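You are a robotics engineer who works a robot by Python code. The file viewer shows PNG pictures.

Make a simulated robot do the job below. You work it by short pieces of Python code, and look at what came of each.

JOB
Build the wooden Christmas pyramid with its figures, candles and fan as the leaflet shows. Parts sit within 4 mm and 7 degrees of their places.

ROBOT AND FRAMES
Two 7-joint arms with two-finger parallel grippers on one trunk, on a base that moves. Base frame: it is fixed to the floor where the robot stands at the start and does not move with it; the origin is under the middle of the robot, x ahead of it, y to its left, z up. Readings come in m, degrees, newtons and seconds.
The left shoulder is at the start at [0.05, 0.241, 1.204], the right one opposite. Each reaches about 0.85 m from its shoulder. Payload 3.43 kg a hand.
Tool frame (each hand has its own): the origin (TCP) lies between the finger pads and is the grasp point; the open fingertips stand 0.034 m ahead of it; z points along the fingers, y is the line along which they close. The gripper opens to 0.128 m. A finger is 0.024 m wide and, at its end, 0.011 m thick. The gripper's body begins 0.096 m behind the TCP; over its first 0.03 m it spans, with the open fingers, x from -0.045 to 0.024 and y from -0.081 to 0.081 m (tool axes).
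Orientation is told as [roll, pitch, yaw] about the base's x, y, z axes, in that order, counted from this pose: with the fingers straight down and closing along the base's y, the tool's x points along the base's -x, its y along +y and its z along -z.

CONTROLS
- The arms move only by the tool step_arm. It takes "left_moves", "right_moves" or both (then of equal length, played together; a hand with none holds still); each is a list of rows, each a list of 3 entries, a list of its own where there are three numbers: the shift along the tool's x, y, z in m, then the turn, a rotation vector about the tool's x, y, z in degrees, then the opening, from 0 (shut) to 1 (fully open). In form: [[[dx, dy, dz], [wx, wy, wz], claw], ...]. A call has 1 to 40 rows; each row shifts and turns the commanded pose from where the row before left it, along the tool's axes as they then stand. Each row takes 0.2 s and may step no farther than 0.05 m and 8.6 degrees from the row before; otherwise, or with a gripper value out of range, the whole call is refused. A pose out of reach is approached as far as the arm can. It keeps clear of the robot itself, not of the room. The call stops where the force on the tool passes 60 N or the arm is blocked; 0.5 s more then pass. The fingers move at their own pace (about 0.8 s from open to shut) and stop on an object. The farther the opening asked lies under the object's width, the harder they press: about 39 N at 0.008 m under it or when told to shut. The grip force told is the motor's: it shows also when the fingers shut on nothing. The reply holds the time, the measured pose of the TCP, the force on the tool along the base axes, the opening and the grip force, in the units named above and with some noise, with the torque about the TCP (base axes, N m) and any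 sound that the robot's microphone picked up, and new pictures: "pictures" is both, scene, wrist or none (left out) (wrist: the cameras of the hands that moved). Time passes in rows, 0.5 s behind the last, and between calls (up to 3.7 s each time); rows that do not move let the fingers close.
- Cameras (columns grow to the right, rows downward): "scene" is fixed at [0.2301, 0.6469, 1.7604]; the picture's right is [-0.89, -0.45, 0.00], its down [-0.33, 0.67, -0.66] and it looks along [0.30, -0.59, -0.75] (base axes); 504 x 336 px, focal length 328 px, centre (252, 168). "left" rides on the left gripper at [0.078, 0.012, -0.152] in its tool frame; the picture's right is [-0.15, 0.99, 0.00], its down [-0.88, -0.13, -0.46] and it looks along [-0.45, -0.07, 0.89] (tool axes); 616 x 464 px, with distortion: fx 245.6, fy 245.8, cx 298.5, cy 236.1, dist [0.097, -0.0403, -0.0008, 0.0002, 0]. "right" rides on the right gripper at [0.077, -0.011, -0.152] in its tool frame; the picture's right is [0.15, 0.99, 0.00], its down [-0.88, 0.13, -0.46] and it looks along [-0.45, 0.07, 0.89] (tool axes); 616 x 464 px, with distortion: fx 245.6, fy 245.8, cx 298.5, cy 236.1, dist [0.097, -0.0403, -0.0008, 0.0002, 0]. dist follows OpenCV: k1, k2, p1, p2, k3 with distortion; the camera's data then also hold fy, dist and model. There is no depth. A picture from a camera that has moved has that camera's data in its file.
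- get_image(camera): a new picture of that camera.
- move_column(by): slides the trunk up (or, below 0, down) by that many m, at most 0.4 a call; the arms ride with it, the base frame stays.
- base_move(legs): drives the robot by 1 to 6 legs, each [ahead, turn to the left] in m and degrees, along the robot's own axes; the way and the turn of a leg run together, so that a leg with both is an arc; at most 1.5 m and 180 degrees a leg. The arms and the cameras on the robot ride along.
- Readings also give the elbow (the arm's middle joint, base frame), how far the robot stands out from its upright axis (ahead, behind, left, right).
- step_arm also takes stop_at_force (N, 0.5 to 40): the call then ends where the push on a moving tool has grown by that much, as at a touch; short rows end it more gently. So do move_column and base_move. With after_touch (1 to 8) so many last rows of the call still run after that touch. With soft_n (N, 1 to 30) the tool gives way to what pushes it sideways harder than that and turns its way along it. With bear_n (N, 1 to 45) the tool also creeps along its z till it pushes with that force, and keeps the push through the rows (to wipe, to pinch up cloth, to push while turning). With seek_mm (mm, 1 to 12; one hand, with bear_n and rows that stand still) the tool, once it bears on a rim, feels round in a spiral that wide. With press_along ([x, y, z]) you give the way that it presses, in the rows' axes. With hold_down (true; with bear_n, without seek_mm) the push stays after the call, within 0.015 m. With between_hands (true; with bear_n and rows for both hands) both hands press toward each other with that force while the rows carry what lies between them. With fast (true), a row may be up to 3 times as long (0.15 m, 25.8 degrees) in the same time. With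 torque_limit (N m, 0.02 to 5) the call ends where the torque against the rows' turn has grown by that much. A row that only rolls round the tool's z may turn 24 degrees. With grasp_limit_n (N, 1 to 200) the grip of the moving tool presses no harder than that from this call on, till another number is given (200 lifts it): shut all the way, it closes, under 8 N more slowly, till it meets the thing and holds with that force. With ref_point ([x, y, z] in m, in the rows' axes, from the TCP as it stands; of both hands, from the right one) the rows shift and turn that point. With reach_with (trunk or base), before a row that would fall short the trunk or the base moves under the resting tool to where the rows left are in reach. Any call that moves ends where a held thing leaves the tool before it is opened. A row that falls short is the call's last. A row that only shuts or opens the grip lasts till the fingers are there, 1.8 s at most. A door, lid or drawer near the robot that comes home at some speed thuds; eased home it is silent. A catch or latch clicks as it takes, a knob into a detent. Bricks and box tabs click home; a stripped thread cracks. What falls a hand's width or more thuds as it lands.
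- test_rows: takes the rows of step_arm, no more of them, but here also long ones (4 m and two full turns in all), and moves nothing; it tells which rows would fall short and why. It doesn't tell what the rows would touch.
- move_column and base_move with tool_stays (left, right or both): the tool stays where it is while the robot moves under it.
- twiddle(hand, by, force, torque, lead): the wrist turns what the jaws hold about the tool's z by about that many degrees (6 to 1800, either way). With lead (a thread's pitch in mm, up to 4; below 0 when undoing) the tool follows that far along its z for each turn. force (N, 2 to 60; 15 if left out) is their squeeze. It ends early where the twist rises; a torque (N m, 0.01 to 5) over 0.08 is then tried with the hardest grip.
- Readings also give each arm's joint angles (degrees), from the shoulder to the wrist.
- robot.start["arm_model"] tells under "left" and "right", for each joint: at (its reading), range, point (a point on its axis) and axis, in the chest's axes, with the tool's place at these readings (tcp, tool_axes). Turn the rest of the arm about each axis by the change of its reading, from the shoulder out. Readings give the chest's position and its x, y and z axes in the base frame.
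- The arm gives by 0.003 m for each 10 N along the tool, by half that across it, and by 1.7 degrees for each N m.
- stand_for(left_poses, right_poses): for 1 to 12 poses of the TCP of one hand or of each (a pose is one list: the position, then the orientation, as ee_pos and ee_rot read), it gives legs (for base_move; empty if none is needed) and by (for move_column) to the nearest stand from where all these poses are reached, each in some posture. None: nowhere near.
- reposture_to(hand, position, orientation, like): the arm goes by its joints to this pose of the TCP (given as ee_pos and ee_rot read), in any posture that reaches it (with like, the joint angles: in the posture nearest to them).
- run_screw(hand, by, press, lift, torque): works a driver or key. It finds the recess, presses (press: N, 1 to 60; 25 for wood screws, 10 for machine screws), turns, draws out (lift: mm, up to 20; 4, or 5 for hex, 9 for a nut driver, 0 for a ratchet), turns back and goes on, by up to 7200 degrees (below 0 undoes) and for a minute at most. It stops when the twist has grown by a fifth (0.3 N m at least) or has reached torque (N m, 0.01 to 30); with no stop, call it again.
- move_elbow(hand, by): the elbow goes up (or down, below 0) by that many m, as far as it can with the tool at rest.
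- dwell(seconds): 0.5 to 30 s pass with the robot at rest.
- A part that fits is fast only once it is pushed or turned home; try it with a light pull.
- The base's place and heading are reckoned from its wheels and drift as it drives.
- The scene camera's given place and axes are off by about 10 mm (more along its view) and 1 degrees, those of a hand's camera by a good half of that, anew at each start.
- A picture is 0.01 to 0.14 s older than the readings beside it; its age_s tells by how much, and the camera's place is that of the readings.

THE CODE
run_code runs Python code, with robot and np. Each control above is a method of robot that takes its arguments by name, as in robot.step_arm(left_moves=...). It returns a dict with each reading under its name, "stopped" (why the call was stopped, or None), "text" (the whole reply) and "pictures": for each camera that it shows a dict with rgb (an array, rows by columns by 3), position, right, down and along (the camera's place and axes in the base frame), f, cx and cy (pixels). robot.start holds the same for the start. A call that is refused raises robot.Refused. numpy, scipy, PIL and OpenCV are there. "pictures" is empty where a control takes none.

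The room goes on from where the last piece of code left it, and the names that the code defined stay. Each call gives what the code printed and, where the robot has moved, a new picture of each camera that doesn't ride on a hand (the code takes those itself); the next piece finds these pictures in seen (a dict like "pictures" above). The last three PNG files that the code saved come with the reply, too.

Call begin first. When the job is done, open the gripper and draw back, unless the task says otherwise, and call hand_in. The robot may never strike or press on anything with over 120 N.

Request:
begin()

```text
The code runs in /workdir/runs/start0.
t: 0.0
left_ee_pos: [0.3729, 0.003, 1.1845]
left_ee_rot: [0.0, 0.0, 0.0]
left_wrist_force: [-0.7, -0.7, 1.0]
left_wrist_torque: [0.0, 0.0, 0.0]
left_opening: 0.1282
left_finger_force: 0.0
left_joint angles: [125.4, 13.2, -91.9, 91.1, 124.6, -95.4, 79.1]
left_elbow: [0.2987, 0.2923, 1.3813]
right_ee_pos: [0.3461, -0.3719, 1.2185]
right_ee_rot: [0.1, 0.0, 0.0]
right_wrist_force: [0.2, -0.1, 0.0]
right_wrist_torque: [0.02, 0.03, 0.03]
right_opening: 0.1279
right_finger_force: 0.1
right_joint angles: [-6.9, 121.4, 33.4, 103.4, -52.7, 103.7, -150.6]
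right_elbow: [0.0874, -0.5013, 1.3725]
trunk travel left (down, up): [-0.375, 0.026]
robot x, y, heading: [0.0033, -0.0008, -0.0]
stands out: [0.418, 0.28, 0.346, 0.573]
chest position: [0.0002, -0.001, 1.2046]
chest axes: [[1.0, 0.0, 0.0], [0.0, 1.0, 0.0], [0.0, 0.0, 1.0]]
at 0 s; pictures: scene
```

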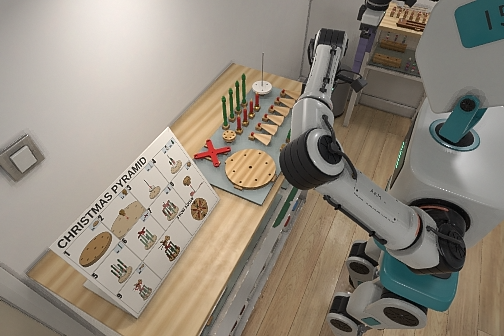

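```python
import numpy as np, cv2
from PIL import Image
print(robot.start.keys())
print(robot.start['arm_model'])
for c in ['scene','left','right']:
    r=robot.get_image(camera=c)
    p=r['pictures'][c]
    print({k:v for k,v in p.items() if k!='rgb'})
    im=Image.fromarray(p['rgb'])
    im=im.resize((im.width*2,im.height*2),Image.LANCZOS)
    im.save(f'{c}.png')
print(r['text'])
```

```text
dict_keys(['stopped', 'text', 't', 'left_ee_pos', 'left_ee_rot', 'left_wrist_force', 'left_wrist_torque', 'left_opening', 'left_finger_force', 'left_joint angles', 'left_elbow', 'right_ee_pos', 'right_ee_rot', 'right_wrist_force', 'right_wrist_torque', 'right_opening', 'right_finger_force', 'right_joint angles', 'right_elbow', 'trunk travel left (down, up)', 'robot x, y, heading', 'stands out', 'chest position', 'chest axes', 'pictures', 'arm_model'])
{'left': {'at': [125.4, 13.17, -91.86, 91.14, 124.65, -95.41, 79.09], 'range': [[-66.0, 170.0], [-23.0, 147.0], [-147.0, 147.0], [2.0, 144.0], [-164.0, 164.0], [-115.0, 115.0], [-172.0, 172.0]], 'point': [[0.05, 0.1767, 0.0], [0.05, 0.2411, 0.0], [0.1238, 0.2623, 0.0525], [0.3001, 0.2923, 0.177], [0.3342, 0.2026, 0.1974], [0.3726, 0.0032, 0.2166], [0.3726, 0.0032, 0.1616]], 'axis': [[0.0, -1.0, 0.0], [-0.5794, 0.0, 0.8151], [-0.7937, -0.2278, -0.5641], [0.573, 0.0315, -0.8189], [-0.1885, 0.9775, -0.0943], [-0.9819, -0.1894, -0.0001], [-0.0001, -0.0001, 1.0]], 'slides': [False, False, False, False, False, False, False], 'tcp': [0.3727, 0.0032, -0.0194], 'tool_axes': [[-1.0, 0.0, -0.0001], [0.0, 1.0, 0.0001], [0.0001, 0.0001, -1.0]]}, 'right': {'at': [-6.88, 121.38, 33.43, 103.44, -52.66, 103.68, -150.56], 'range': [[-66.0, 170.0], [-23.0, 147.0], [-147.0, 147.0], [2.0, 144.0], [-164.0, 164.0], [-115.0, 115.0], [-172.0, 172.0]], 'point':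 [[0.05, -0.1768, 0.0], [0.05, -0.2412, 0.0], [0.0558, -0.3205, 0.0481], [0.087, -0.5001, 0.1676], [0.1736, -0.4695, 0.2021], [0.3462, -0.3721, 0.2504], [0.3462, -0.372, 0.1954]], 'axis': [[0.0, -1.0, 0.0], [-0.9928, 0.0, 0.1198], [0.0624, -0.8537, 0.517], [-0.4616, 0.4346, 0.7733], [0.8462, 0.4774, 0.2368], [-0.4917, 0.8708, 0.0014], [-0.0004, 0.0013, -1.0]], 'slides': [False, False, False, False, False, False, False], 'tcp': [0.3461, -0.3718, 0.0144], 'tool_axes': [[-1.0, -0.0001, 0.0004], [-0.0001, 1.0, 0.0013], [-0.0004, 0.0013, -1.0]]}}
{'position': array([0.2301, 0.6469, 1.7604]), 'right': array([-0.8948, -0.4465,  0.    ]), 'down': array([-0.3342,  0.6699, -0.6629]), 'along': array([ 0.296 , -0.5932, -0.7487]), 'f': 327.9, 'cx': 252.0, 'cy': 168.0, 'age_s': 0.046}
{'position': array([0.2961, 0.0151, 1.336 ]), 'right': array([ 1.454e-01,  9.893e-01, -6.000e-04]), 'down': array([ 0.8798, -0.129 ,  0.4575]), 'along': array([ 0.4526, -0.067 , -0.8892]), 'f': 245.6, 'cx': 298.5, 'cy': 236.1, 'fy': 245.8, 'dist': array([ 0.097 , -0.0403, -0.0008,  0.0002,  0.    ]), 'model': 'radial', 'age_s': 0.03}
{'position': array([ 0.2676, -0.3831,  1.3708]), 'right': array([-1.474e-01,  9.891e-01,  9.000e-04]), 'down': array([0.8797, 0.1307, 0.4572]), 'along': array([ 0.4521,  0.0682, -0.8893]), 'f': 245.6, 'cx': 298.5, 'cy': 236.1, 'fy': 245.8, 'dist': array([ 0.097 , -0.0403, -0.0008,  0.0002,  0.    ]), 'model': 'radial', 'age_s': 0.04}
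taken
at 0 s; pictures: scene.png, left.png, right.png
```

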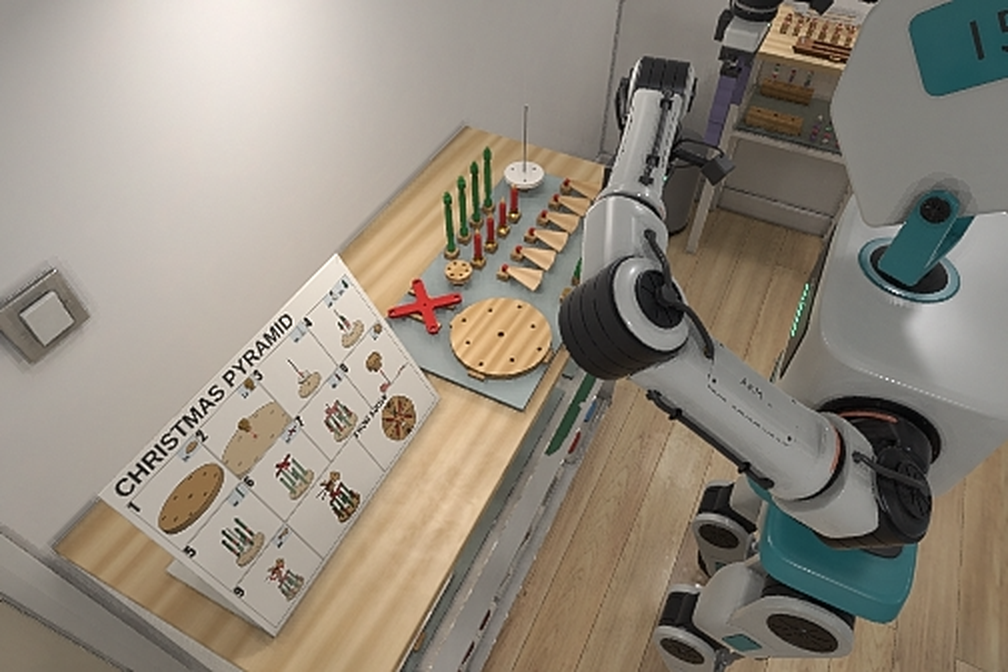

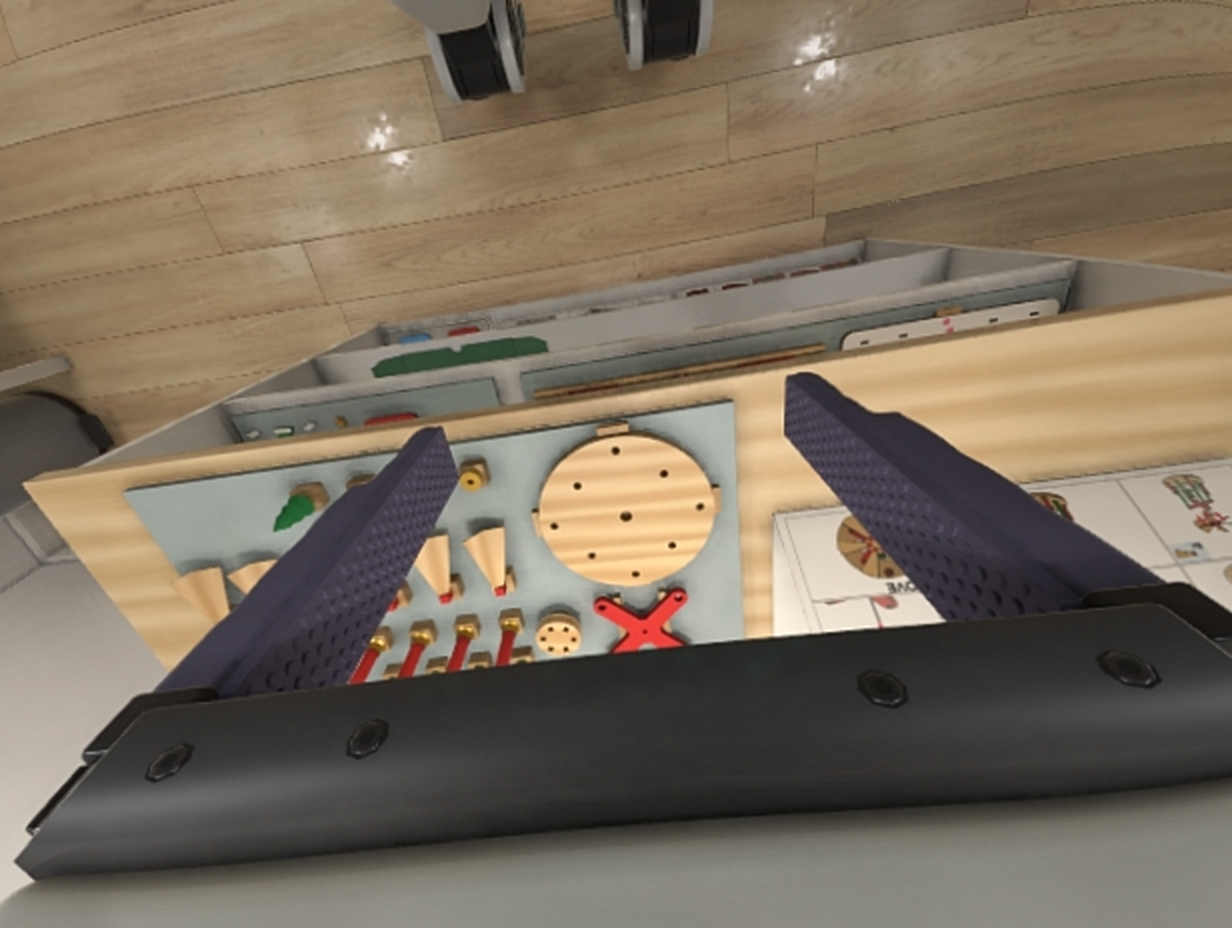

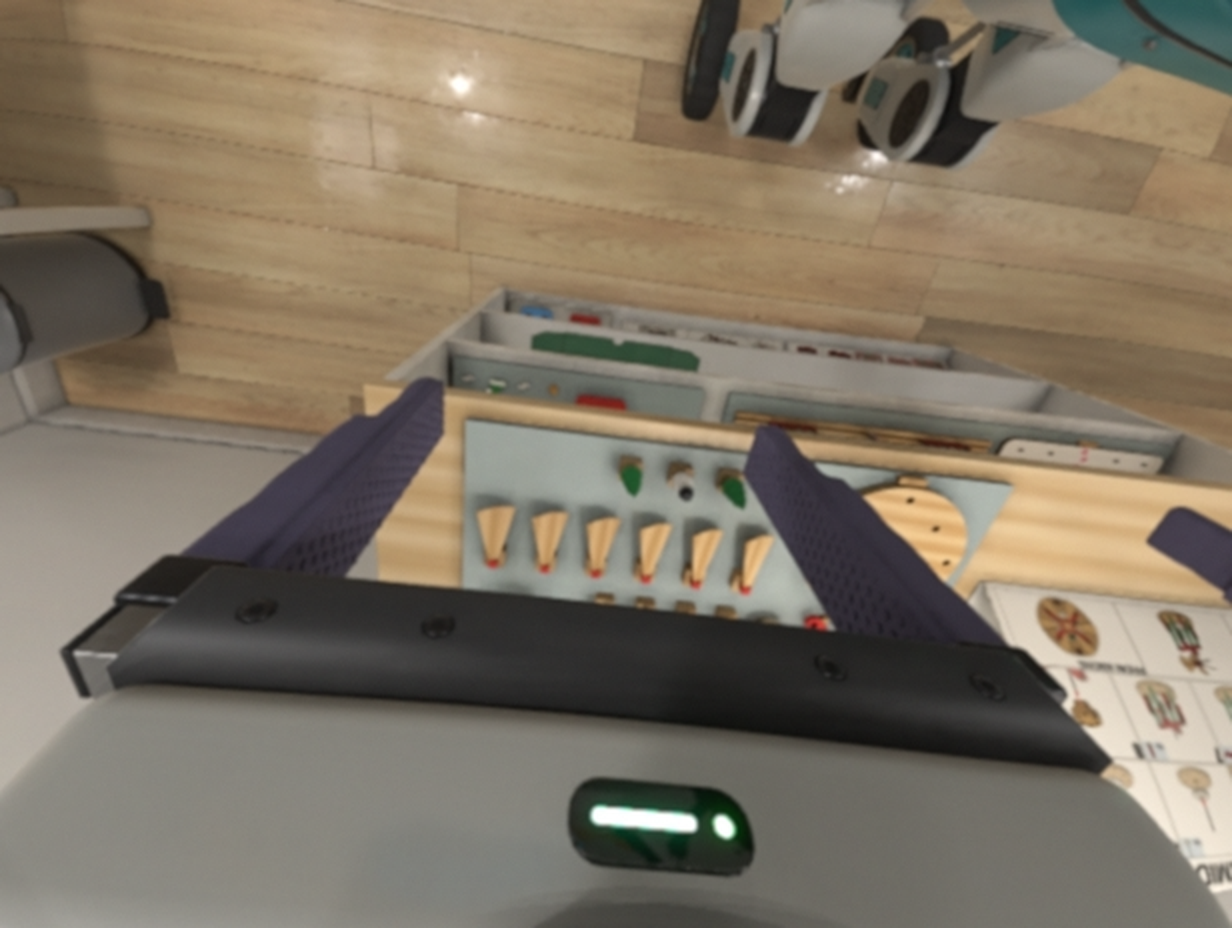

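```python
from scipy.spatial.transform import Rotation as Rot
R0=np.diag([-1.,1.,-1.])
def rpy2R(rpy): return Rot.from_euler('xyz',rpy,degrees=True).as_matrix()@R0
def R2rpy(R): return Rot.from_matrix(R@R0.T).as_euler('xyz',degrees=True)
def camR(p): return np.array([p['right'],p['down'],p['along']]).T
def Kof(p): return np.array([[p['f'],0,p['cx']],[0,p.get('fy',p['f']),p['cy']],[0,0,1.]])
def dist(p): return np.array(p.get('dist',np.zeros(5)),float)
def ray(p,uv):
    xy=cv2.undistortPointsIter(np.array([[uv]],float),Kof(p),dist(p),None,None,(3,100,1e-9))[0,0]
    d=camR(p)@np.array([xy[0],xy[1],1.]); return np.array(p['position'],float),d/np.linalg.norm(d)
def proj(p,X):
    X=np.atleast_2d(np.array(X,float)); Xc=(X-p['position'])@camR(p)
    uv,_=cv2.projectPoints(Xc,np.zeros(3),np.zeros(3),Kof(p),dist(p)); return uv[:,0,:].squeeze()
def onz(p,uv,z):
    o,d=ray(p,uv); return o+d*(z-o[2])/d[2]
def tri(obs):
    A=np.zeros((3,3));b=np.zeros(3);rs=[]
    for p,uv in obs:
        o,d=ray(p,uv);M=np.eye(3)-np.outer(d,d);A+=M;b+=M@o;rs.append((o,d))
    X=np.linalg.solve(A,b)
    return X,[round(float(np.linalg.norm((np.eye(3)-np.outer(d,d))@(X-o)))*1000,1) for o,d in rs]
np.set_printoptions(precision=4,suppress=True,linewidth=160)
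P0={c:robot.get_image(camera=c)['pictures'][c] for c in ['scene','left','right']}
print(tri([(P0['scene'],(250,167)),(P0['left'],(313,258))]))
print('mat corner',tri([(P0['scene'],(261.5,204)),(P0['left'],(367,201)),(P0['right'],(506,242))]))
print('mat corner',tri([(P0['left'],(62.5,245)),(P0['right'],(232.5,210))]))
print('leaflet BR',tri([(P0['scene'],(220,199)),(P0['left'],(387,256)),(P0['right'],(493,292))]))
for uv in [(137,317),(169,127),(49,248)]:
    print(uv,[onz(P0['scene'],uv,z) for z in (0.85,0.95,1.05)])
print(r.keys())
```

```text
(array([0.5534, 0.004 , 0.9443]), [7.1, 7.1])
mat corner (array([0.4658, 0.1013, 0.8998]), [12.5, 16.3, 13.5])
mat corner (array([ 0.4774, -0.4926,  0.881 ]), [1.4, 1.4])
leaflet BR (array([0.5949, 0.1414, 0.8975]), [12.0, 15.2, 11.5])
(137, 317) [array([0.6272, 0.5323, 0.85  ]), array([0.5836, 0.5449, 0.95  ]), array([0.54  , 0.5575, 1.05  ])]
(169, 127) [array([ 1.0017, -0.1242,  0.85  ]), array([ 0.9169, -0.0395,  0.95  ]), array([0.8322, 0.0452, 1.05  ])]
(49, 248) [array([0.9985, 0.4936, 0.85  ]), array([0.9141, 0.5104, 0.95  ]), array([0.8297, 0.5273, 1.05  ])]
dict_keys(['stopped', 'text', 'taken', 'pictures'])
at 0 s; pictures: none, as the robot has not moved
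```

```python
S={'last':robot.start}
OPEN={'left':1.0,'right':1.0}
def upd(r):
    if 'left_ee_pos' in r or 'right_ee_pos' in r:
        d=dict(S['last']); d.update(r); S['last']=d
    return r
def pose(h):
    r=S['last']; return np.array(r[h+'_ee_pos'],float),rpy2R(r[h+'_ee_rot'])
def mkrows(p0,Ra,p1,Rb,op,step=0.03,ang=6.0,n=None):
    p0=np.array(p0,float);p1=np.array(p1,float)
    rv=Rot.from_matrix(Ra.T@Rb).as_rotvec()
    if n is None:
        n=int(max(1,np.ceil(np.linalg.norm(p1-p0)/step),np.ceil(np.degrees(np.linalg.norm(rv))/ang)))
    rows=[];Rc=Ra.copy();dR=Rot.from_rotvec(rv/n).as_matrix()
    for i in range(n):
        rows.append([list(map(float,Rc.T@((p1-p0)/n))),list(map(float,np.degrees(rv/n))),float(op)])
        Rc=Rc@dR
    return rows
def brief(h,r=None):
    r=r or S['last']
    print(h,'t',r['t'],'pos',r[h+'_ee_pos'],'rot',r[h+'_ee_rot'],'F',r[h+'_wrist_force'],'T',r[h+'_wrist_torque'],'open',r[h+'_opening'],'grip',r[h+'_finger_force'],'stop',r.get('stopped'))
    ex=[l for l in r['text'].split('\n') if not l.startswith(('t:','left_','right_','trunk travel','robot x','stands out','chest ','at '))]
    if ex: print('   >>',ex)
def step(h,rows,**kw):
    r=None
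    for i in range(0,len(rows),40):
        r=upd(robot.step_arm(**{h+'_moves':rows[i:i+40]},**kw))
        if r['stopped']: break
    return r
def toR(R):
    R=np.array(R,float)
    return rpy2R(R) if R.shape==(3,) else R
def goto(h,p=None,R=None,op=None,stepl=0.03,ang=6.0,quiet=False,**kw):
    p0,Ra=pose(h)
    p=p0 if p is None else p
    R=Ra if R is None else toR(R)
    if op is not None: OPEN[h]=op
    r=step(h,mkrows(p0,Ra,p,R,OPEN[h],stepl,ang),**kw)
    if not quiet or r['stopped']: brief(h,r)
    return r
def test(h,wps):
    p0,Ra=pose(h);rows=[]
    for p,R in wps:
        R=toR(R);rows+=mkrows(p0,Ra,p,R,OPEN[h],0.15,20);p0,Ra=np.array(p,float),R
    r=robot.test_rows(**{h+'_moves':rows}); print(len(rows),r['text']); return r
PICS={}
def snap(c,name=None,save=True,scale=2,rot=True):
    p=robot.get_image(camera=c)['pictures'][c]
    if c!='scene':
        p['tcp'],p['R']=pose(c)
    p['cam']=c
    if name: PICS[name]=p
    if save:
        im=Image.fromarray(p['rgb']); im=im.resize((im.width*scale,im.height*scale),Image.BICUBIC)
        im.save((name or c)+'.png')
    return p
test('left',[([0.5,0.33,1.2],[0,-35,0])])
test('left',[([0.6,0.33,1.14],[0,-35,0])])
```

```text
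3 every row is in reach
3 every row is in reach
at 0 s; pictures: scene
```

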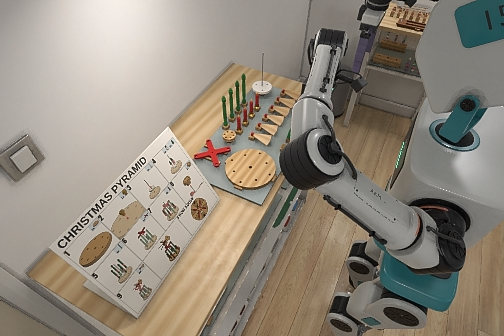

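```python
goto('left',[0.55,0.33,1.17],[0,-25,0])
print(S['last']['text'])
p=snap('left','L1',save=False)
Image.fromarray(p['rgb'][::-1,::-1]).resize((1232,928),Image.BICUBIC).save('a.png')
```

```text
left t 3.1 pos [0.5509, 0.3315, 1.1697] rot [0.2, -24.9, -0.5] F [0.9, 0.2, 0.6] T [0.01, -0.03, 0.03] open 0.1282 grip 0.1 stop None
   >> ["left joints allow a turn about the tool's z of: [200.0, -130.0]"]
t: 3.1
left_ee_pos: [0.5509, 0.3315, 1.1697]
left_ee_rot: [0.2, -24.9, -0.5]
left_wrist_force: [0.9, 0.2, 0.6]
left_wrist_torque: [0.01, -0.03, 0.03]
left_opening: 0.1282
left_finger_force: 0.1
left_joint angles: [120.9, 57.0, -98.7, 92.9, 93.1, -86.1, 35.2]
left_elbow: [0.2081, 0.4964, 1.2969]
right_ee_pos: [0.3461, -0.372, 1.2185]
right_ee_rot: [0.1, 0.0, 0.0]
right_wrist_force: [-0.7, -0.3, -0.2]
right_wrist_torque: [0.0, 0.03, 0.01]
right_opening: 0.1279
right_finger_force: 0.1
right_joint angles: [-6.8, 121.5, 33.5, 103.2, -52.5, 103.8, -150.6]
right_elbow: [0.0856, -0.4999, 1.3692]
left joints allow a turn about the tool's z of: [200.0, -130.0]
trunk travel left (down, up): [-0.375, 0.026]
robot x, y, heading: [0.0033, -0.0008, -0.0]
stands out: [0.575, 0.28, 0.555, 0.572]
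chest position: [-0.0005, -0.0005, 1.2025]
chest axes: [[1.0, 0.0, 0.0], [0.0, 1.0, 0.0001], [0.0, -0.0001, 1.0]]
at 3 s; pictures: scene, a.png
```

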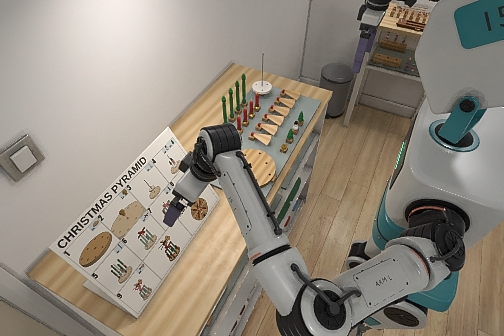

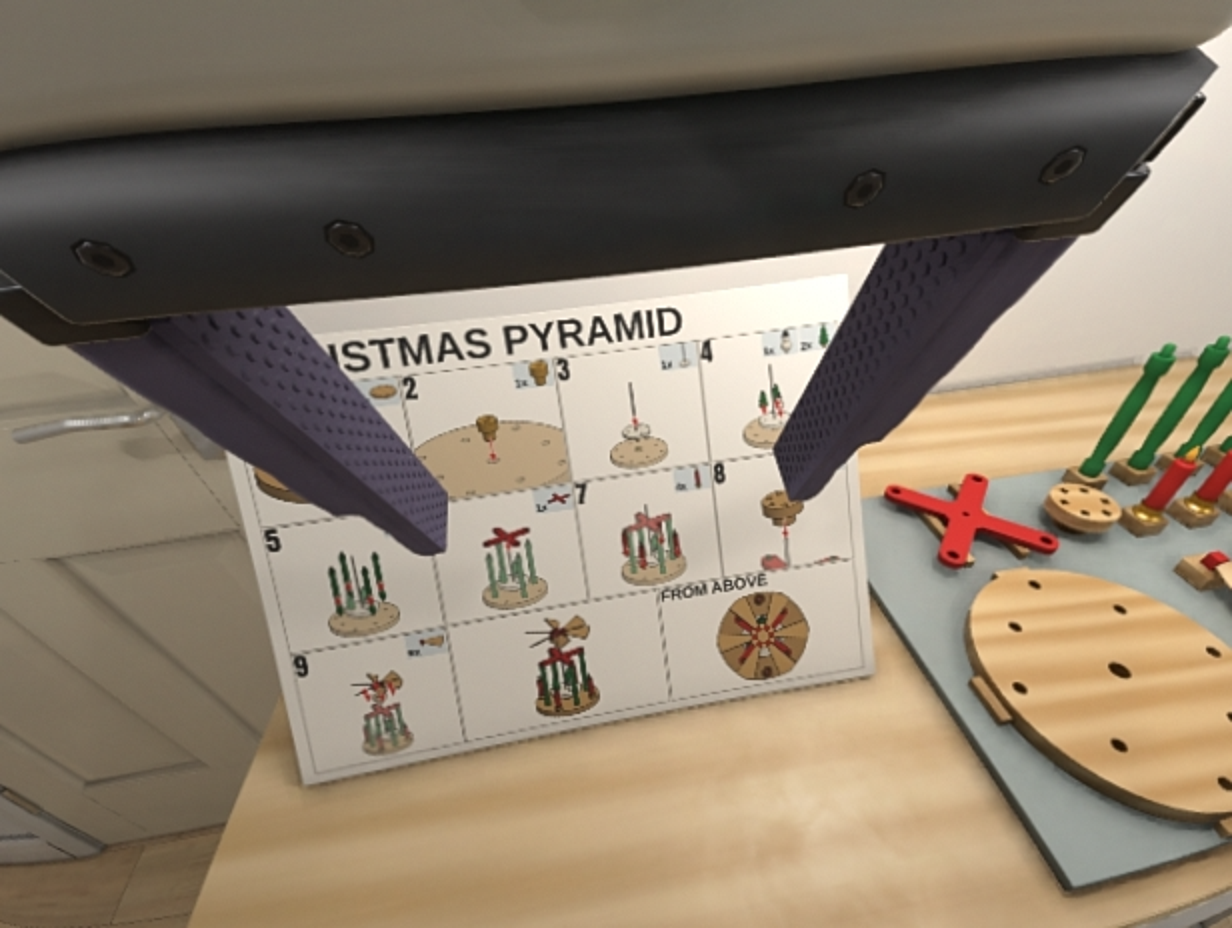

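```python
def unrot(x,y,s=2): return (615-((x+0.5)/s-0.5),463-((y+0.5)/s-0.5))
L1=PICS['L1']
print('BR',tri([(L1,unrot(873,677)),(P0['left'],(387,256)),(P0['right'],(493,292))]))
print('BL',tri([(L1,unrot(305,785)),(P0['scene'],(137,317))]),onz(L1,unrot(305,785),0.885))
print('TR',tri([(L1,unrot(845,275)),(P0['scene'],(169,127))]))
print('plate ctr',tri([(L1,unrot(1120,670)),(P0['left'],(313,258))]))
print('mat corner',tri([(L1,unrot(1066,889)),(P0['left'],(367,201)),(P0['right'],(506,242))]))
```

```text
BR (array([0.602 , 0.1554, 0.8759]), [4.5, 7.9, 5.4])
BL (array([0.5758, 0.5448, 0.9441]), [9.5, 9.5]) [0.592  0.5779 0.885 ]
TR (array([0.7451, 0.146 , 1.1515]), [12.1, 12.1])
plate ctr (array([0.5625, 0.0054, 0.9143]), [1.5, 1.5])
mat corner (array([0.4682, 0.1147, 0.8775]), [4.9, 9.0, 6.4])
at 3 s; pictures: none, as the robot has not moved
```

```python
test('left',[([0.53,0.33,1.14],[0,-55,0]),([0.58,0.25,1.12],[0,-60,0]),([0.58,0.47,1.12],[0,-60,0])])
goto('left',[0.56,0.36,1.15],[0,-55,0])
p=snap('left','L2',save=False)
Image.fromarray(p['rgb'][::-1,::-1]).resize((1232,928),Image.BICUBIC).save('a.png')
```

```text
5 every row is in reach
left t 4.7 pos [0.5573, 0.361, 1.1517] rot [0.1, -55.2, 0.3] F [0.2, 0.0, 0.1] T [0.02, 0.02, -0.01] open 0.1282 grip 0.0 stop None
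   >> ["left joints allow a turn about the tool's z of: [220.0, -120.0]"]
at 5 s; pictures: scene, a.png
```

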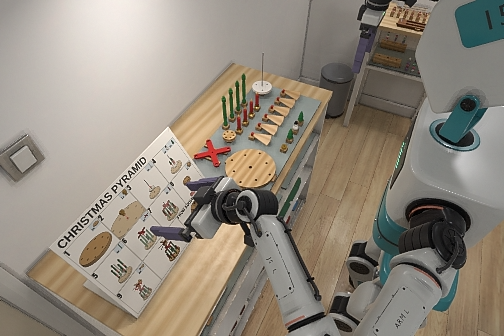

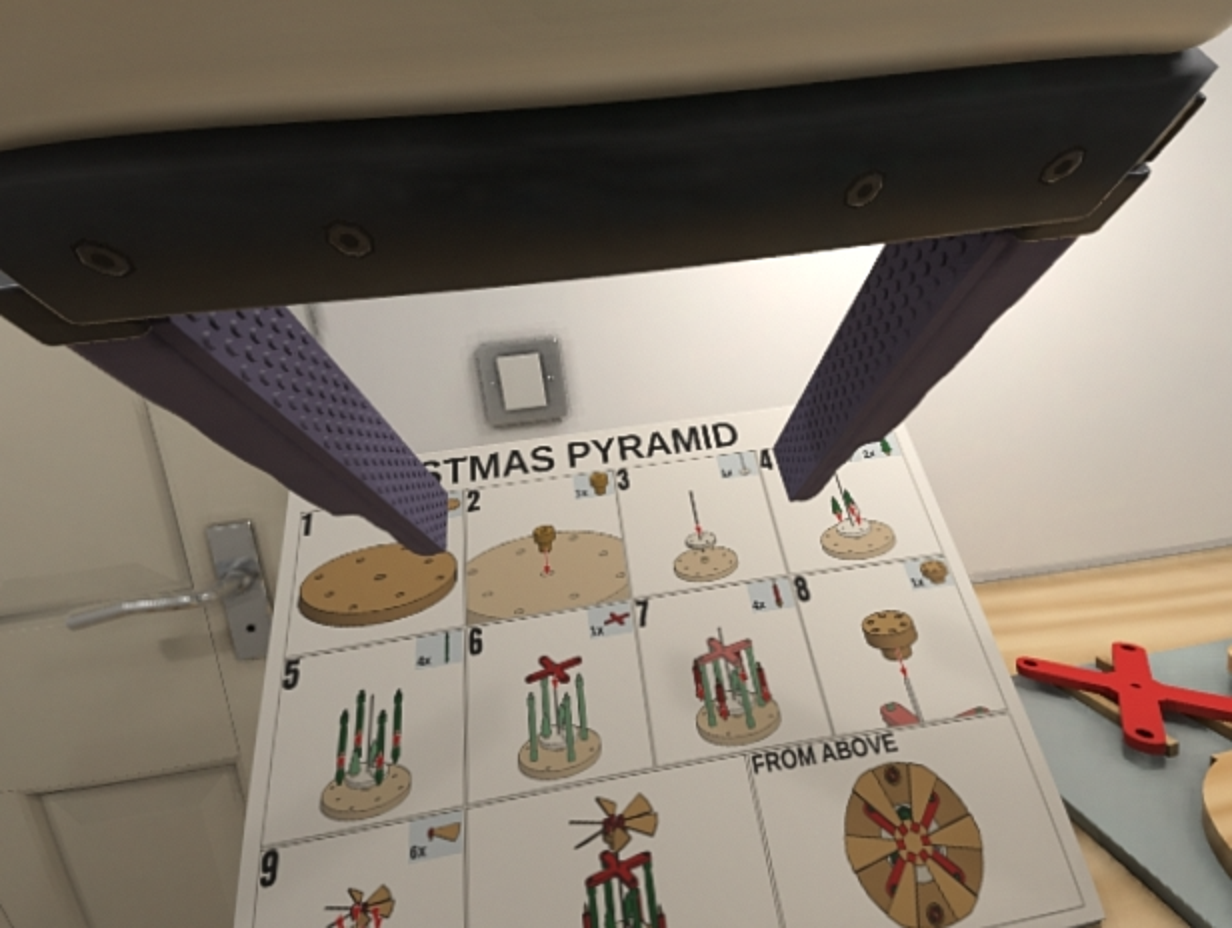

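```python
L2=PICS['L2']
pairs={'2':((410,388),(475,501)),'3':((563,370),(623,478)),'4':((706,352),(766,460)),'5':((273,541),(291,675)),'7':((582,494),(642,614)),'8':((719,474),(802,589)),'9':((301,665),(269,869)),'above':((763,636),(912,845))}
pts=[]
for k,(a,b) in pairs.items():
    X,e=tri([(L1,unrot(*a)),(L2,unrot(*b))]);print(k,X,e);pts.append(X)
pts=np.array(pts);c=pts.mean(0);u,s,vt=np.linalg.svd(pts-c);print(c,vt,s)
```

```text
2 [0.7318 0.4634 1.1094] [1.6, 1.6]
3 [0.7275 0.3602 1.1119] [0.9, 0.9]
4 [0.73   0.2578 1.1106] [1.0, 1.0]
5 [0.6862 0.5684 1.0309] [1.2, 1.2]
7 [0.6865 0.3601 1.0318] [0.6, 0.6]
8 [0.6842 0.2578 1.0342] [0.8, 0.8]
9 [0.6422 0.5691 0.9511] [1.5, 1.5]
above [0.6203 0.2374 0.9195] [0.3, 0.3]
[0.6886 0.3843 1.0374] [[ 0.0196 -0.9983  0.0549]
 [ 0.4915  0.0574  0.869 ]
 [-0.8707  0.01    0.4918]] [0.3596 0.2218 0.0036]
at 5 s; pictures: none, as the robot has not moved
```

```python
LN=np.array([-0.8707,0.0,0.4918]);LN/=np.linalg.norm(LN);LU=np.array([LN[2],0,-LN[0]]);LR=np.array([0,-1.,0]);LC=np.array([0.6886,0.365,1.0374])
CAMOFF={'left':np.array([0.078,0.012,-0.152]),'right':np.array([0.077,-0.011,-0.152])}
def rectify(p,C,ex,ey,w,h,res):
    xs=np.arange(-w/2,w/2,res);ys=np.arange(h/2,-h/2,-res)
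    G=C[None,None]+xs[None,:,None]*ex+ys[:,None,None]*ey
    uv=proj(p,G.reshape(-1,3)).reshape(len(ys),len(xs),2).astype(np.float32)
    return cv2.remap(p['rgb'],uv[...,0],uv[...,1],cv2.INTER_CUBIC)
def leafview(a,b,name,pitch=-72,d=0.195,off=0.02,w=0.22,h=0.12):
    C=LC+a*LR+b*LU; R=rpy2R([0,pitch,0]); cam=C+d*LN-off*LU
    tcp=cam-R@CAMOFF['left']
    print('tip clearance',(tcp+R@[-0.012,0,0.034]-LC)@LN,(tcp+R@[0.012,0,0.034]-LC)@LN)
    goto('left',tcp,R); p=snap('left',name,save=False)
    Image.fromarray(rectify(p,C,LR,LU,w,h,0.00018)).save(name+'.png')
leafview(-0.105,0.04,'lf12')
leafview(0.105,0.04,'lf34')
leafview(0.105,-0.05,'lf78')
```

```text
tip clearance 0.030587930927401447 0.02581985296196328
left t 6.3 pos [0.6999, 0.4564, 1.1731] rot [-1.0, -71.7, 0.5] F [-0.2, -0.1, 0.4] T [-0.04, 0.02, 0.02] open 0.1282 grip 0.0 stop None
   >> ["left joints allow a turn about the tool's z of: [240.0, -140.0]"]
tip clearance 0.030587930927401447 0.02581985296196328
left t 8.1 pos [0.6976, 0.2471, 1.18] rot [0.0, -72.3, 0.9] F [-0.4, 0.0, -0.1] T [-0.02, 0.0, 0.0] open 0.1282 grip 0.0 stop None
   >> ["left joints allow a turn about the tool's z of: [280.0, -190.0]"]
tip clearance 0.030587930927401433 0.025819852961963267
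left t 9.2 pos [0.6513, 0.2499, 1.0999] rot [0.3, -72.0, -0.9] F [-0.7, -0.3, 0.5] T [0.02, -0.01, 0.02] open 0.1282 grip 0.0 stop None
   >> ["left joints allow a turn about the tool's z of: [290.0, -190.0]"]
at 9 s; pictures: scene, lf12.png, lf34.png, lf78.png
```

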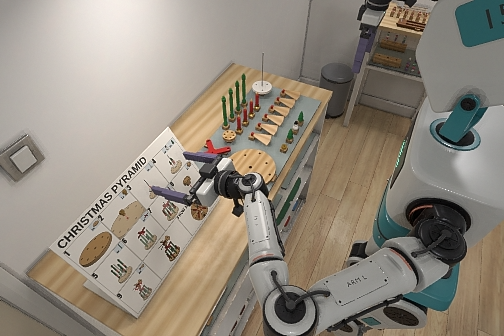

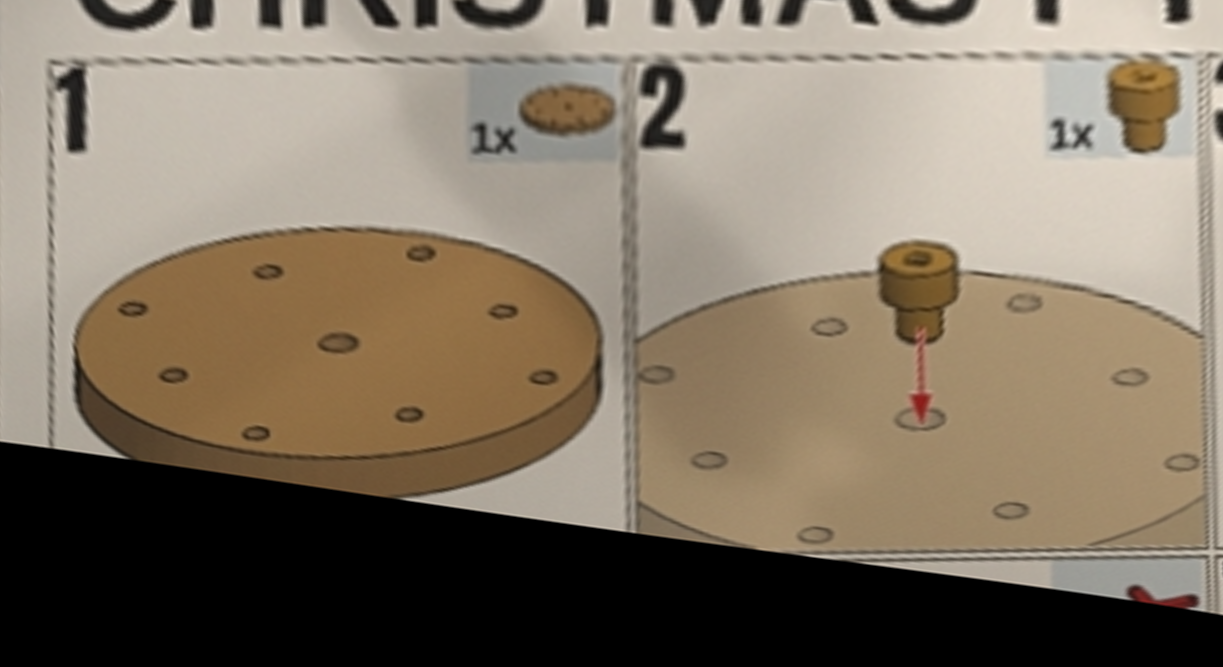

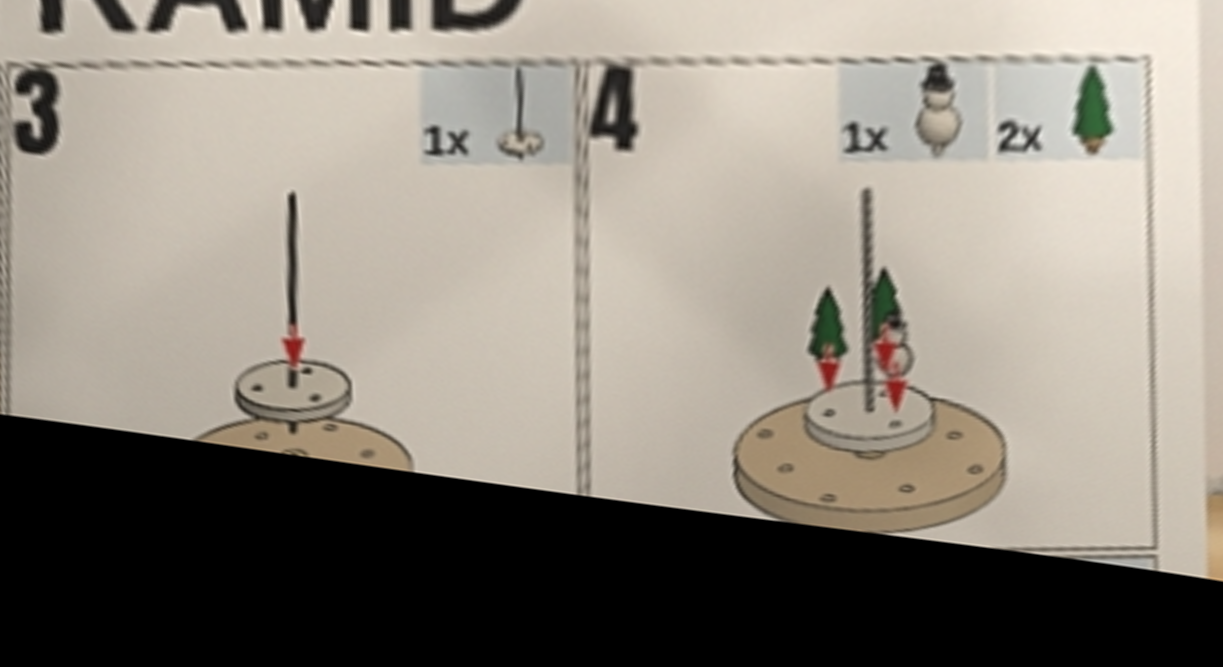

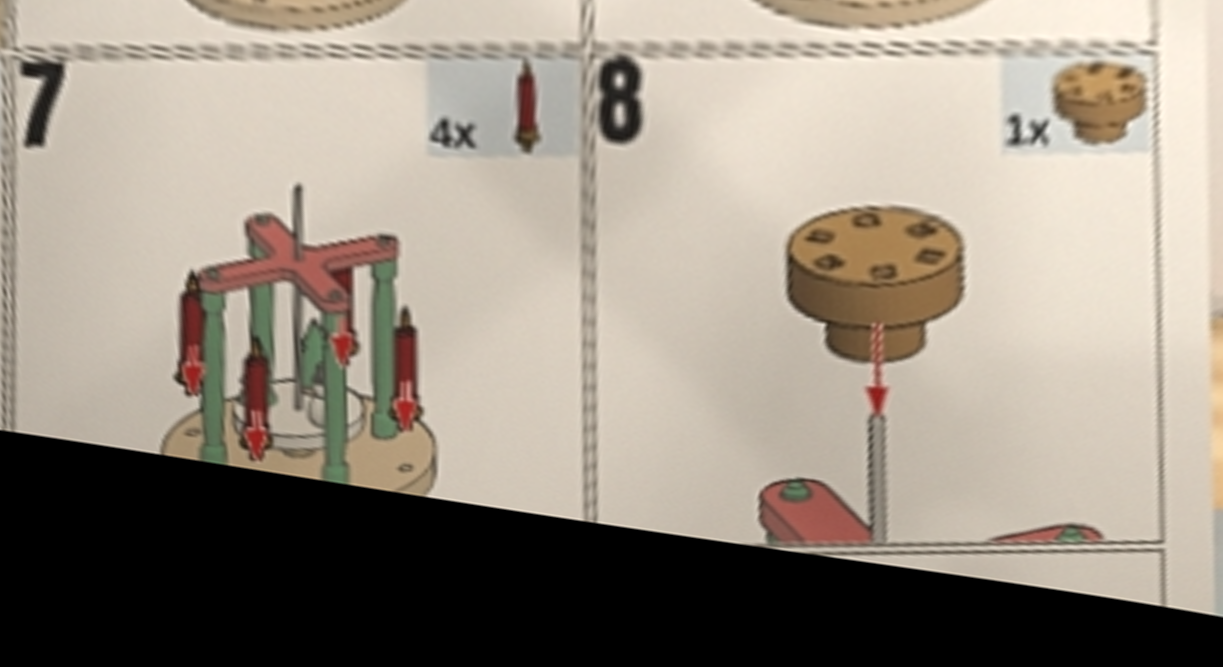

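```python
leafview(-0.105,-0.05,'lf56',off=0.04)
leafview(-0.09,-0.14,'lf9',off=0.035,w=0.25,h=0.11)
leafview(0.07,-0.14,'lfA',off=0.035,w=0.25,h=0.11)
```

```text
tip clearance 0.030587930927401318 0.025819852961963156
left t 11.2 pos [0.6447, 0.4575, 1.0809] rot [0.0, -71.9, 0.2] F [0.2, -0.2, 0.4] T [-0.02, 0.03, 0.02] open 0.1282 grip 0.1 stop None
   >> ["left joints allow a turn about the tool's z of: [270.0, -310.0]"]
tip clearance 0.03058793092740139 0.02581985296196323
left t 12.1 pos [0.6034, 0.4444, 1.0074] rot [0.2, -72.1, -0.3] F [-0.7, 0.1, -0.1] T [0.02, 0.01, 0.02] open 0.1282 grip 0.1 stop None
   >> ["left joints allow a turn about the tool's z of: [290.0, -240.0]"]
tip clearance 0.03058793092740139 0.02581985296196323
left t 13.8 pos [0.5984, 0.282, 1.0075] rot [0.3, -71.9, -0.4] F [0.3, -0.2, 0.0] T [0.0, 0.01, 0.03] open 0.1282 grip 0.1 stop None
   >> ["left joints allow a turn about the tool's z of: [300.0, -180.0]"]
at 14 s; pictures: scene, lf56.png, lf9.png, lfA.png
```

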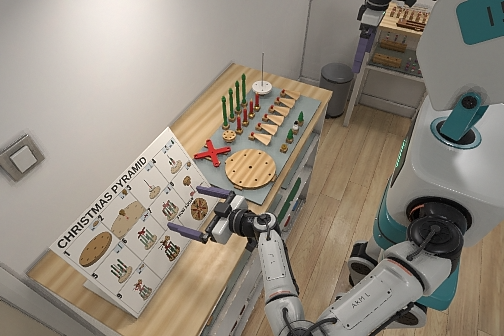

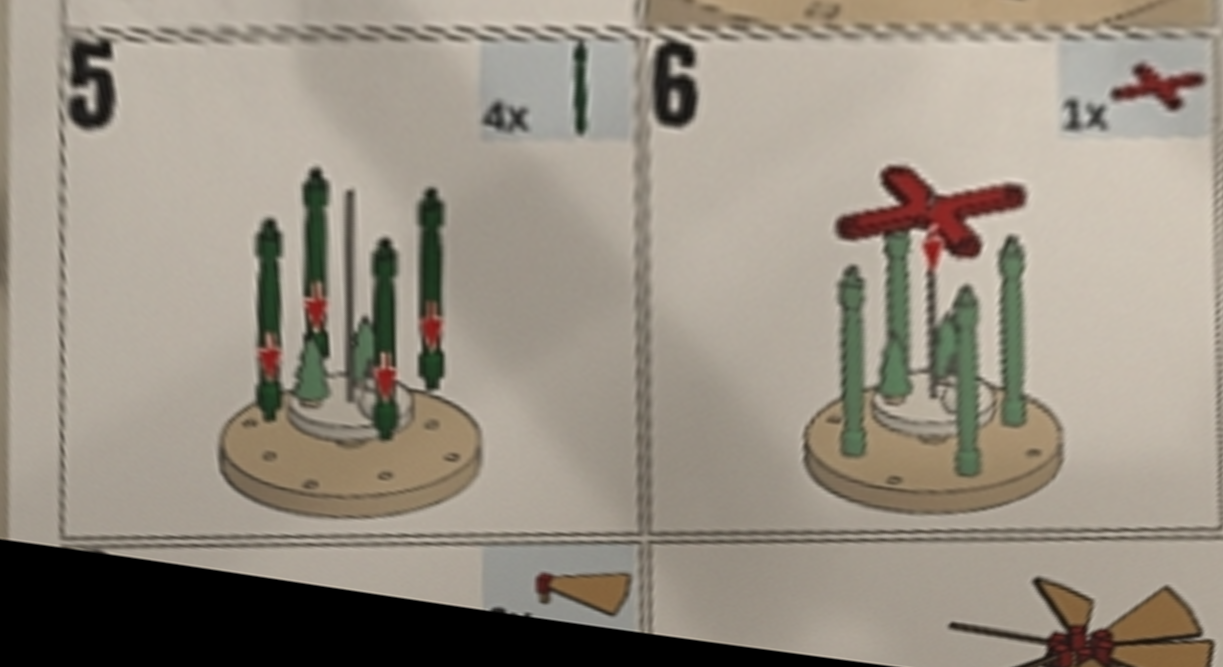

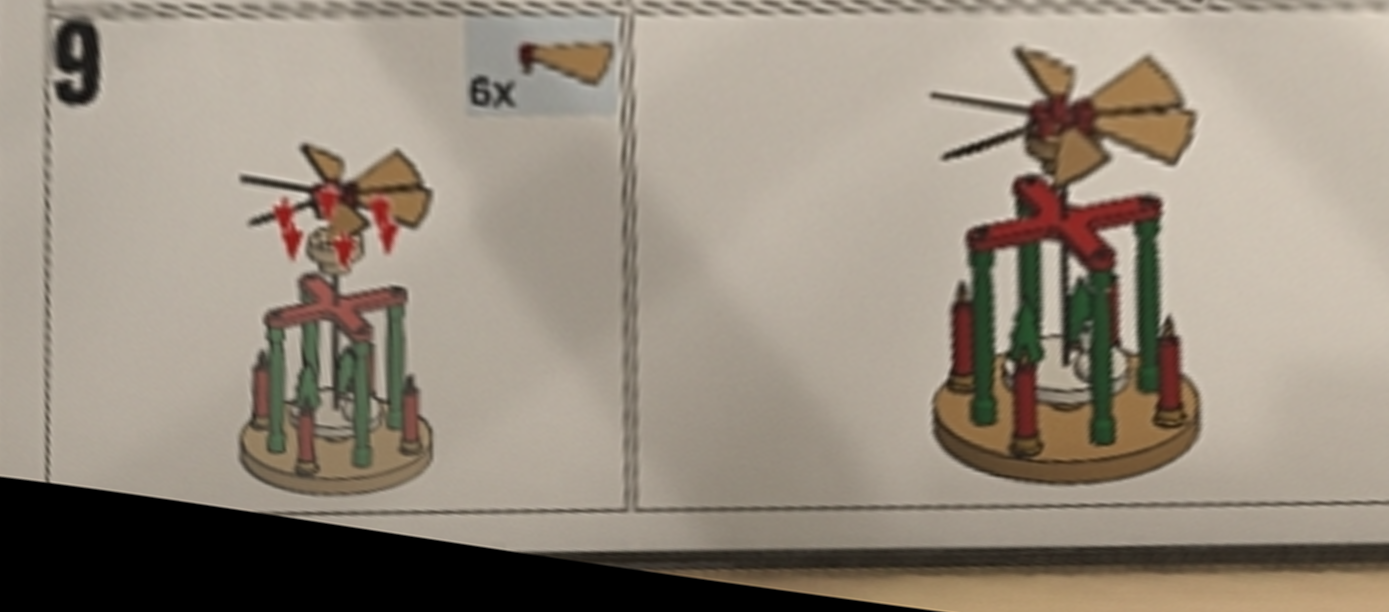

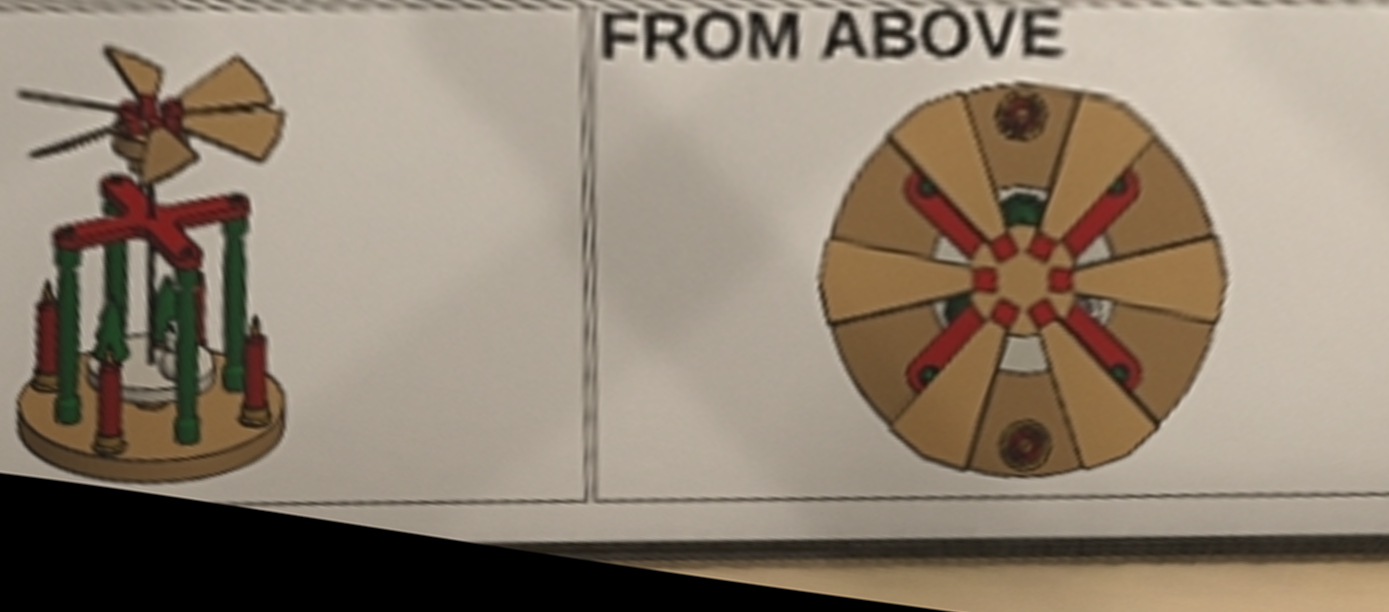

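```python
def show(p,name='a',s=2,crop=None):
    im=p['rgb'][::-1,::-1] if p['cam']!='scene' else p['rgb']
    Image.fromarray(im).resize((im.shape[1]*s,im.shape[0]*s),Image.BICUBIC).save(name+'.png')
goto('left',[0.52,0.28,1.1],[0,-50,0])
goto('left',[0.52,0.03,1.08],[0,-20,0])
goto('left',[0.57,0.0,1.03],[0,-10,0])
show(snap('left','A1',save=False),'a')
print(S['last']['text'])
```

```text
left t 15.3 pos [0.5221, 0.2797, 1.1036] rot [-0.3, -49.8, 0.5] F [0.4, 0.9, 0.6] T [0.04, 0.0, 0.0] open 0.1282 grip 0.0 stop None
   >> ["left joints allow a turn about the tool's z of: [240.0, -110.0]"]
left t 17.6 pos [0.5174, 0.0297, 1.0799] rot [0.3, -20.3, 0.0] F [-0.2, 0.4, -0.5] T [-0.02, -0.03, -0.02] open 0.1282 grip 0.1 stop None
   >> ["left joints allow a turn about the tool's z of: [240.0, -100.0]"]
left t 18.7 pos [0.5713, -0.0013, 1.0314] rot [-0.2, -9.8, -0.1] F [-0.2, -0.4, 0.0] T [-0.02, -0.01, 0.0] open 0.1282 grip 0.0 stop None
   >> ["left joints allow a turn about the tool's z of: [230.0, -110.0]"]
t: 18.7
left_ee_pos: [0.5713, -0.0013, 1.0314]
left_ee_rot: [-0.2, -9.8, -0.1]
left_wrist_force: [-0.2, -0.4, 0.0]
left_wrist_torque: [-0.02, -0.01, 0.0]
left_opening: 0.1282
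left_finger_force: 0.0
left_joint angles: [94.6, 4.4, -85.6, 63.0, 83.7, -90.9, 58.1]
left_elbow: [0.3595, 0.2442, 1.2308]
right_ee_pos: [0.3459, -0.3719, 1.2186]
right_ee_rot: [0.0, 0.0, 0.0]
right_wrist_force: [-0.2, 0.5, -0.1]
right_wrist_torque: [-0.03, 0.01, 0.05]
right_opening: 0.1279
right_finger_force: 0.0
right_joint angles: [-6.8, 121.5, 33.4, 103.4, -52.6, 103.7, -150.6]
right_elbow: [0.0878, -0.5027, 1.3713]
left joints allow a turn about the tool's z of: [230.0, -110.0]
trunk travel left (down, up): [-0.375, 0.026]
robot x, y, heading: [0.0033, -0.0008, -0.0]
stands out: [0.598, 0.28, 0.309, 0.573]
chest position: [-0.0001, 0.0004, 1.2035]
chest axes: [[1.0, 0.0, 0.0002], [0.0, 1.0, 0.0], [-0.0002, 0.0, 1.0]]
at 19 s; pictures: scene, a.png
```

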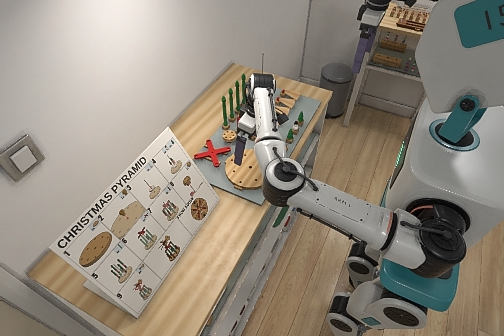

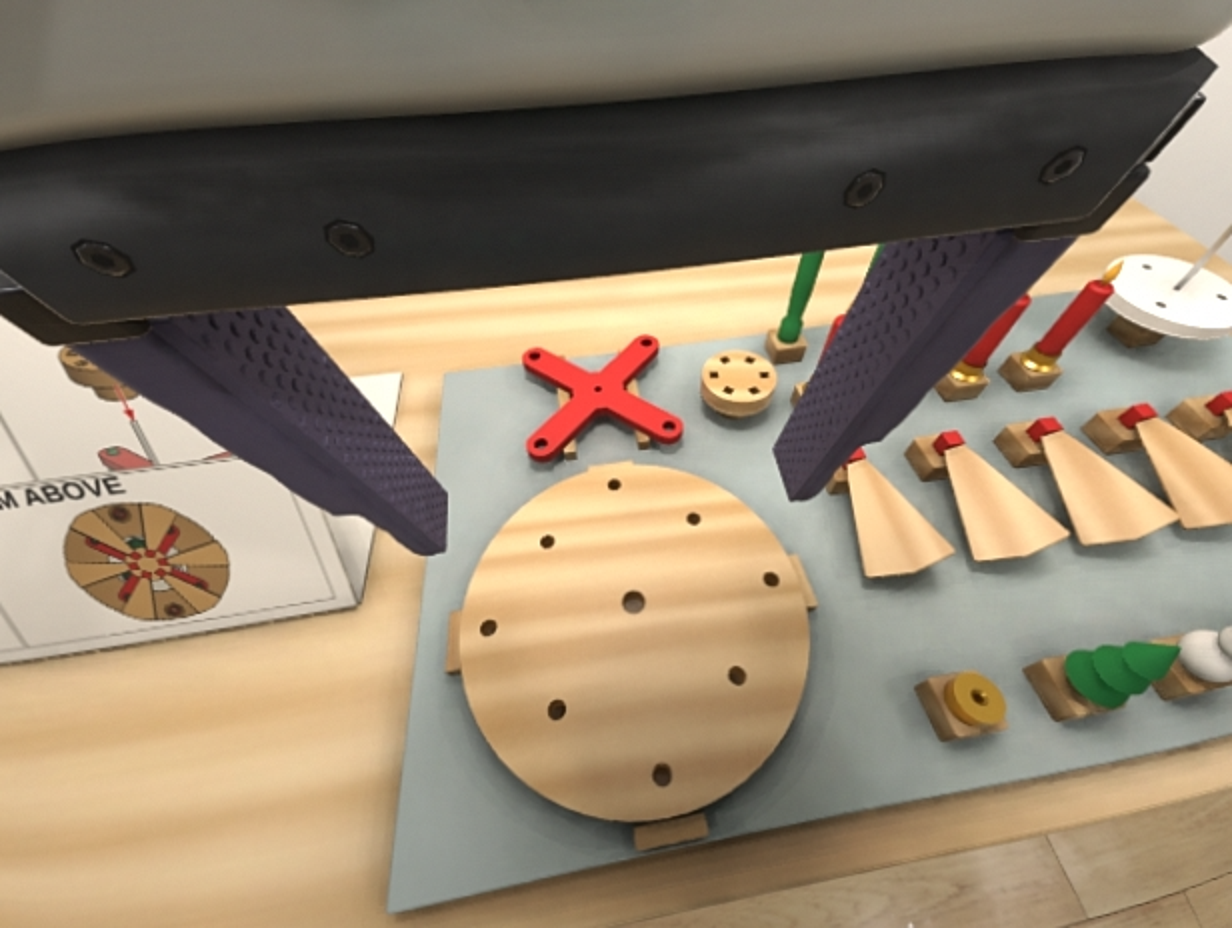

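```python
for i in range(4):
    r=upd(robot.dwell(seconds=0.5)); p=robot.get_image(camera='left')['pictures']['left']
    t,R=pose('left')
    print(r['t'],t,r['left_ee_rot'],r['left_wrist_force'],p['position'],p['along'],R.T@(p['position']-t),R.T@p['along'],R.T@p['right'])
print(type(r['left_ee_pos'][0]),repr(r['left_ee_pos']),repr(r['left_ee_rot']),repr(p['position'][0]))
rows=[[[0,0,0],[0,0,0],1.0]]*2
for i in range(3):
    r=step('left',rows);brief('left')
```

```text
19.2 [ 0.5714 -0.0009  1.0314] [-0.3, -10.0, -0.1] [-0.3, -0.2, -0.5] [0.4702 0.0122 1.1659] [ 0.5977 -0.0735 -0.7984] [ 0.0763  0.0121 -0.1501] [-0.4501 -0.0678  0.8904] [-0.1472  0.9891  0.0009]
19.7 [ 0.5714 -0.0009  1.0315] [-0.3, -10.0, -0.1] [-0.3, -0.5, 0.7] [0.4702 0.0122 1.166 ] [ 0.5979 -0.0735 -0.7983] [ 0.0763  0.0121 -0.1501] [-0.4503 -0.0678  0.8904] [-0.1472  0.9891  0.0009]
20.2 [ 0.5715 -0.0009  1.0315] [-0.3, -10.0, -0.1] [1.0, 0.0, 0.5] [0.4703 0.0122 1.166 ] [ 0.5979 -0.0734 -0.7983] [ 0.0763  0.0121 -0.1501] [-0.4503 -0.0677  0.8904] [-0.147   0.9891  0.0008]
20.7 [ 0.5714 -0.0009  1.0315] [-0.3, -10.0, -0.1] [0.1, -0.2, -0.2] [0.4702 0.0122 1.1659] [ 0.5978 -0.0735 -0.7983] [ 0.0763  0.0121 -0.15  ] [-0.4502 -0.0678  0.8904] [-0.1471  0.9891  0.0008]
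<class 'float'> [0.5714, -0.0009, 1.0315] [-0.3, -10.0, -0.1] np.float64(0.4702)
left t 21.2 pos [0.5714, -0.001, 1.0315] rot [-0.3, -10.0, -0.1] F [0.0, 0.6, -0.8] T [0.01, -0.01, 0.01] open 0.1282 grip 0.1 stop None
   >> ["left joints allow a turn about the tool's z of: [230.0, -110.0]"]
left t 21.7 pos [0.5714, -0.001, 1.0315] rot [-0.3, -10.0, -0.1] F [0.3, 0.0, -0.4] T [-0.03, 0.02, -0.02] open 0.1282 grip 0.0 stop None
   >> ["left joints allow a turn about the tool's z of: [230.0, -110.0]"]
left t 22.2 pos [0.5714, -0.001, 1.0315] rot [-0.3, -10.0, -0.1] F [-0.1, -0.6, 0.5] T [-0.03, -0.01, -0.01] open 0.1282 grip 0.1 stop None
   >> ["left joints allow a turn about the tool's z of: [230.0, -110.0]"]
at 22 s; pictures: scene
```

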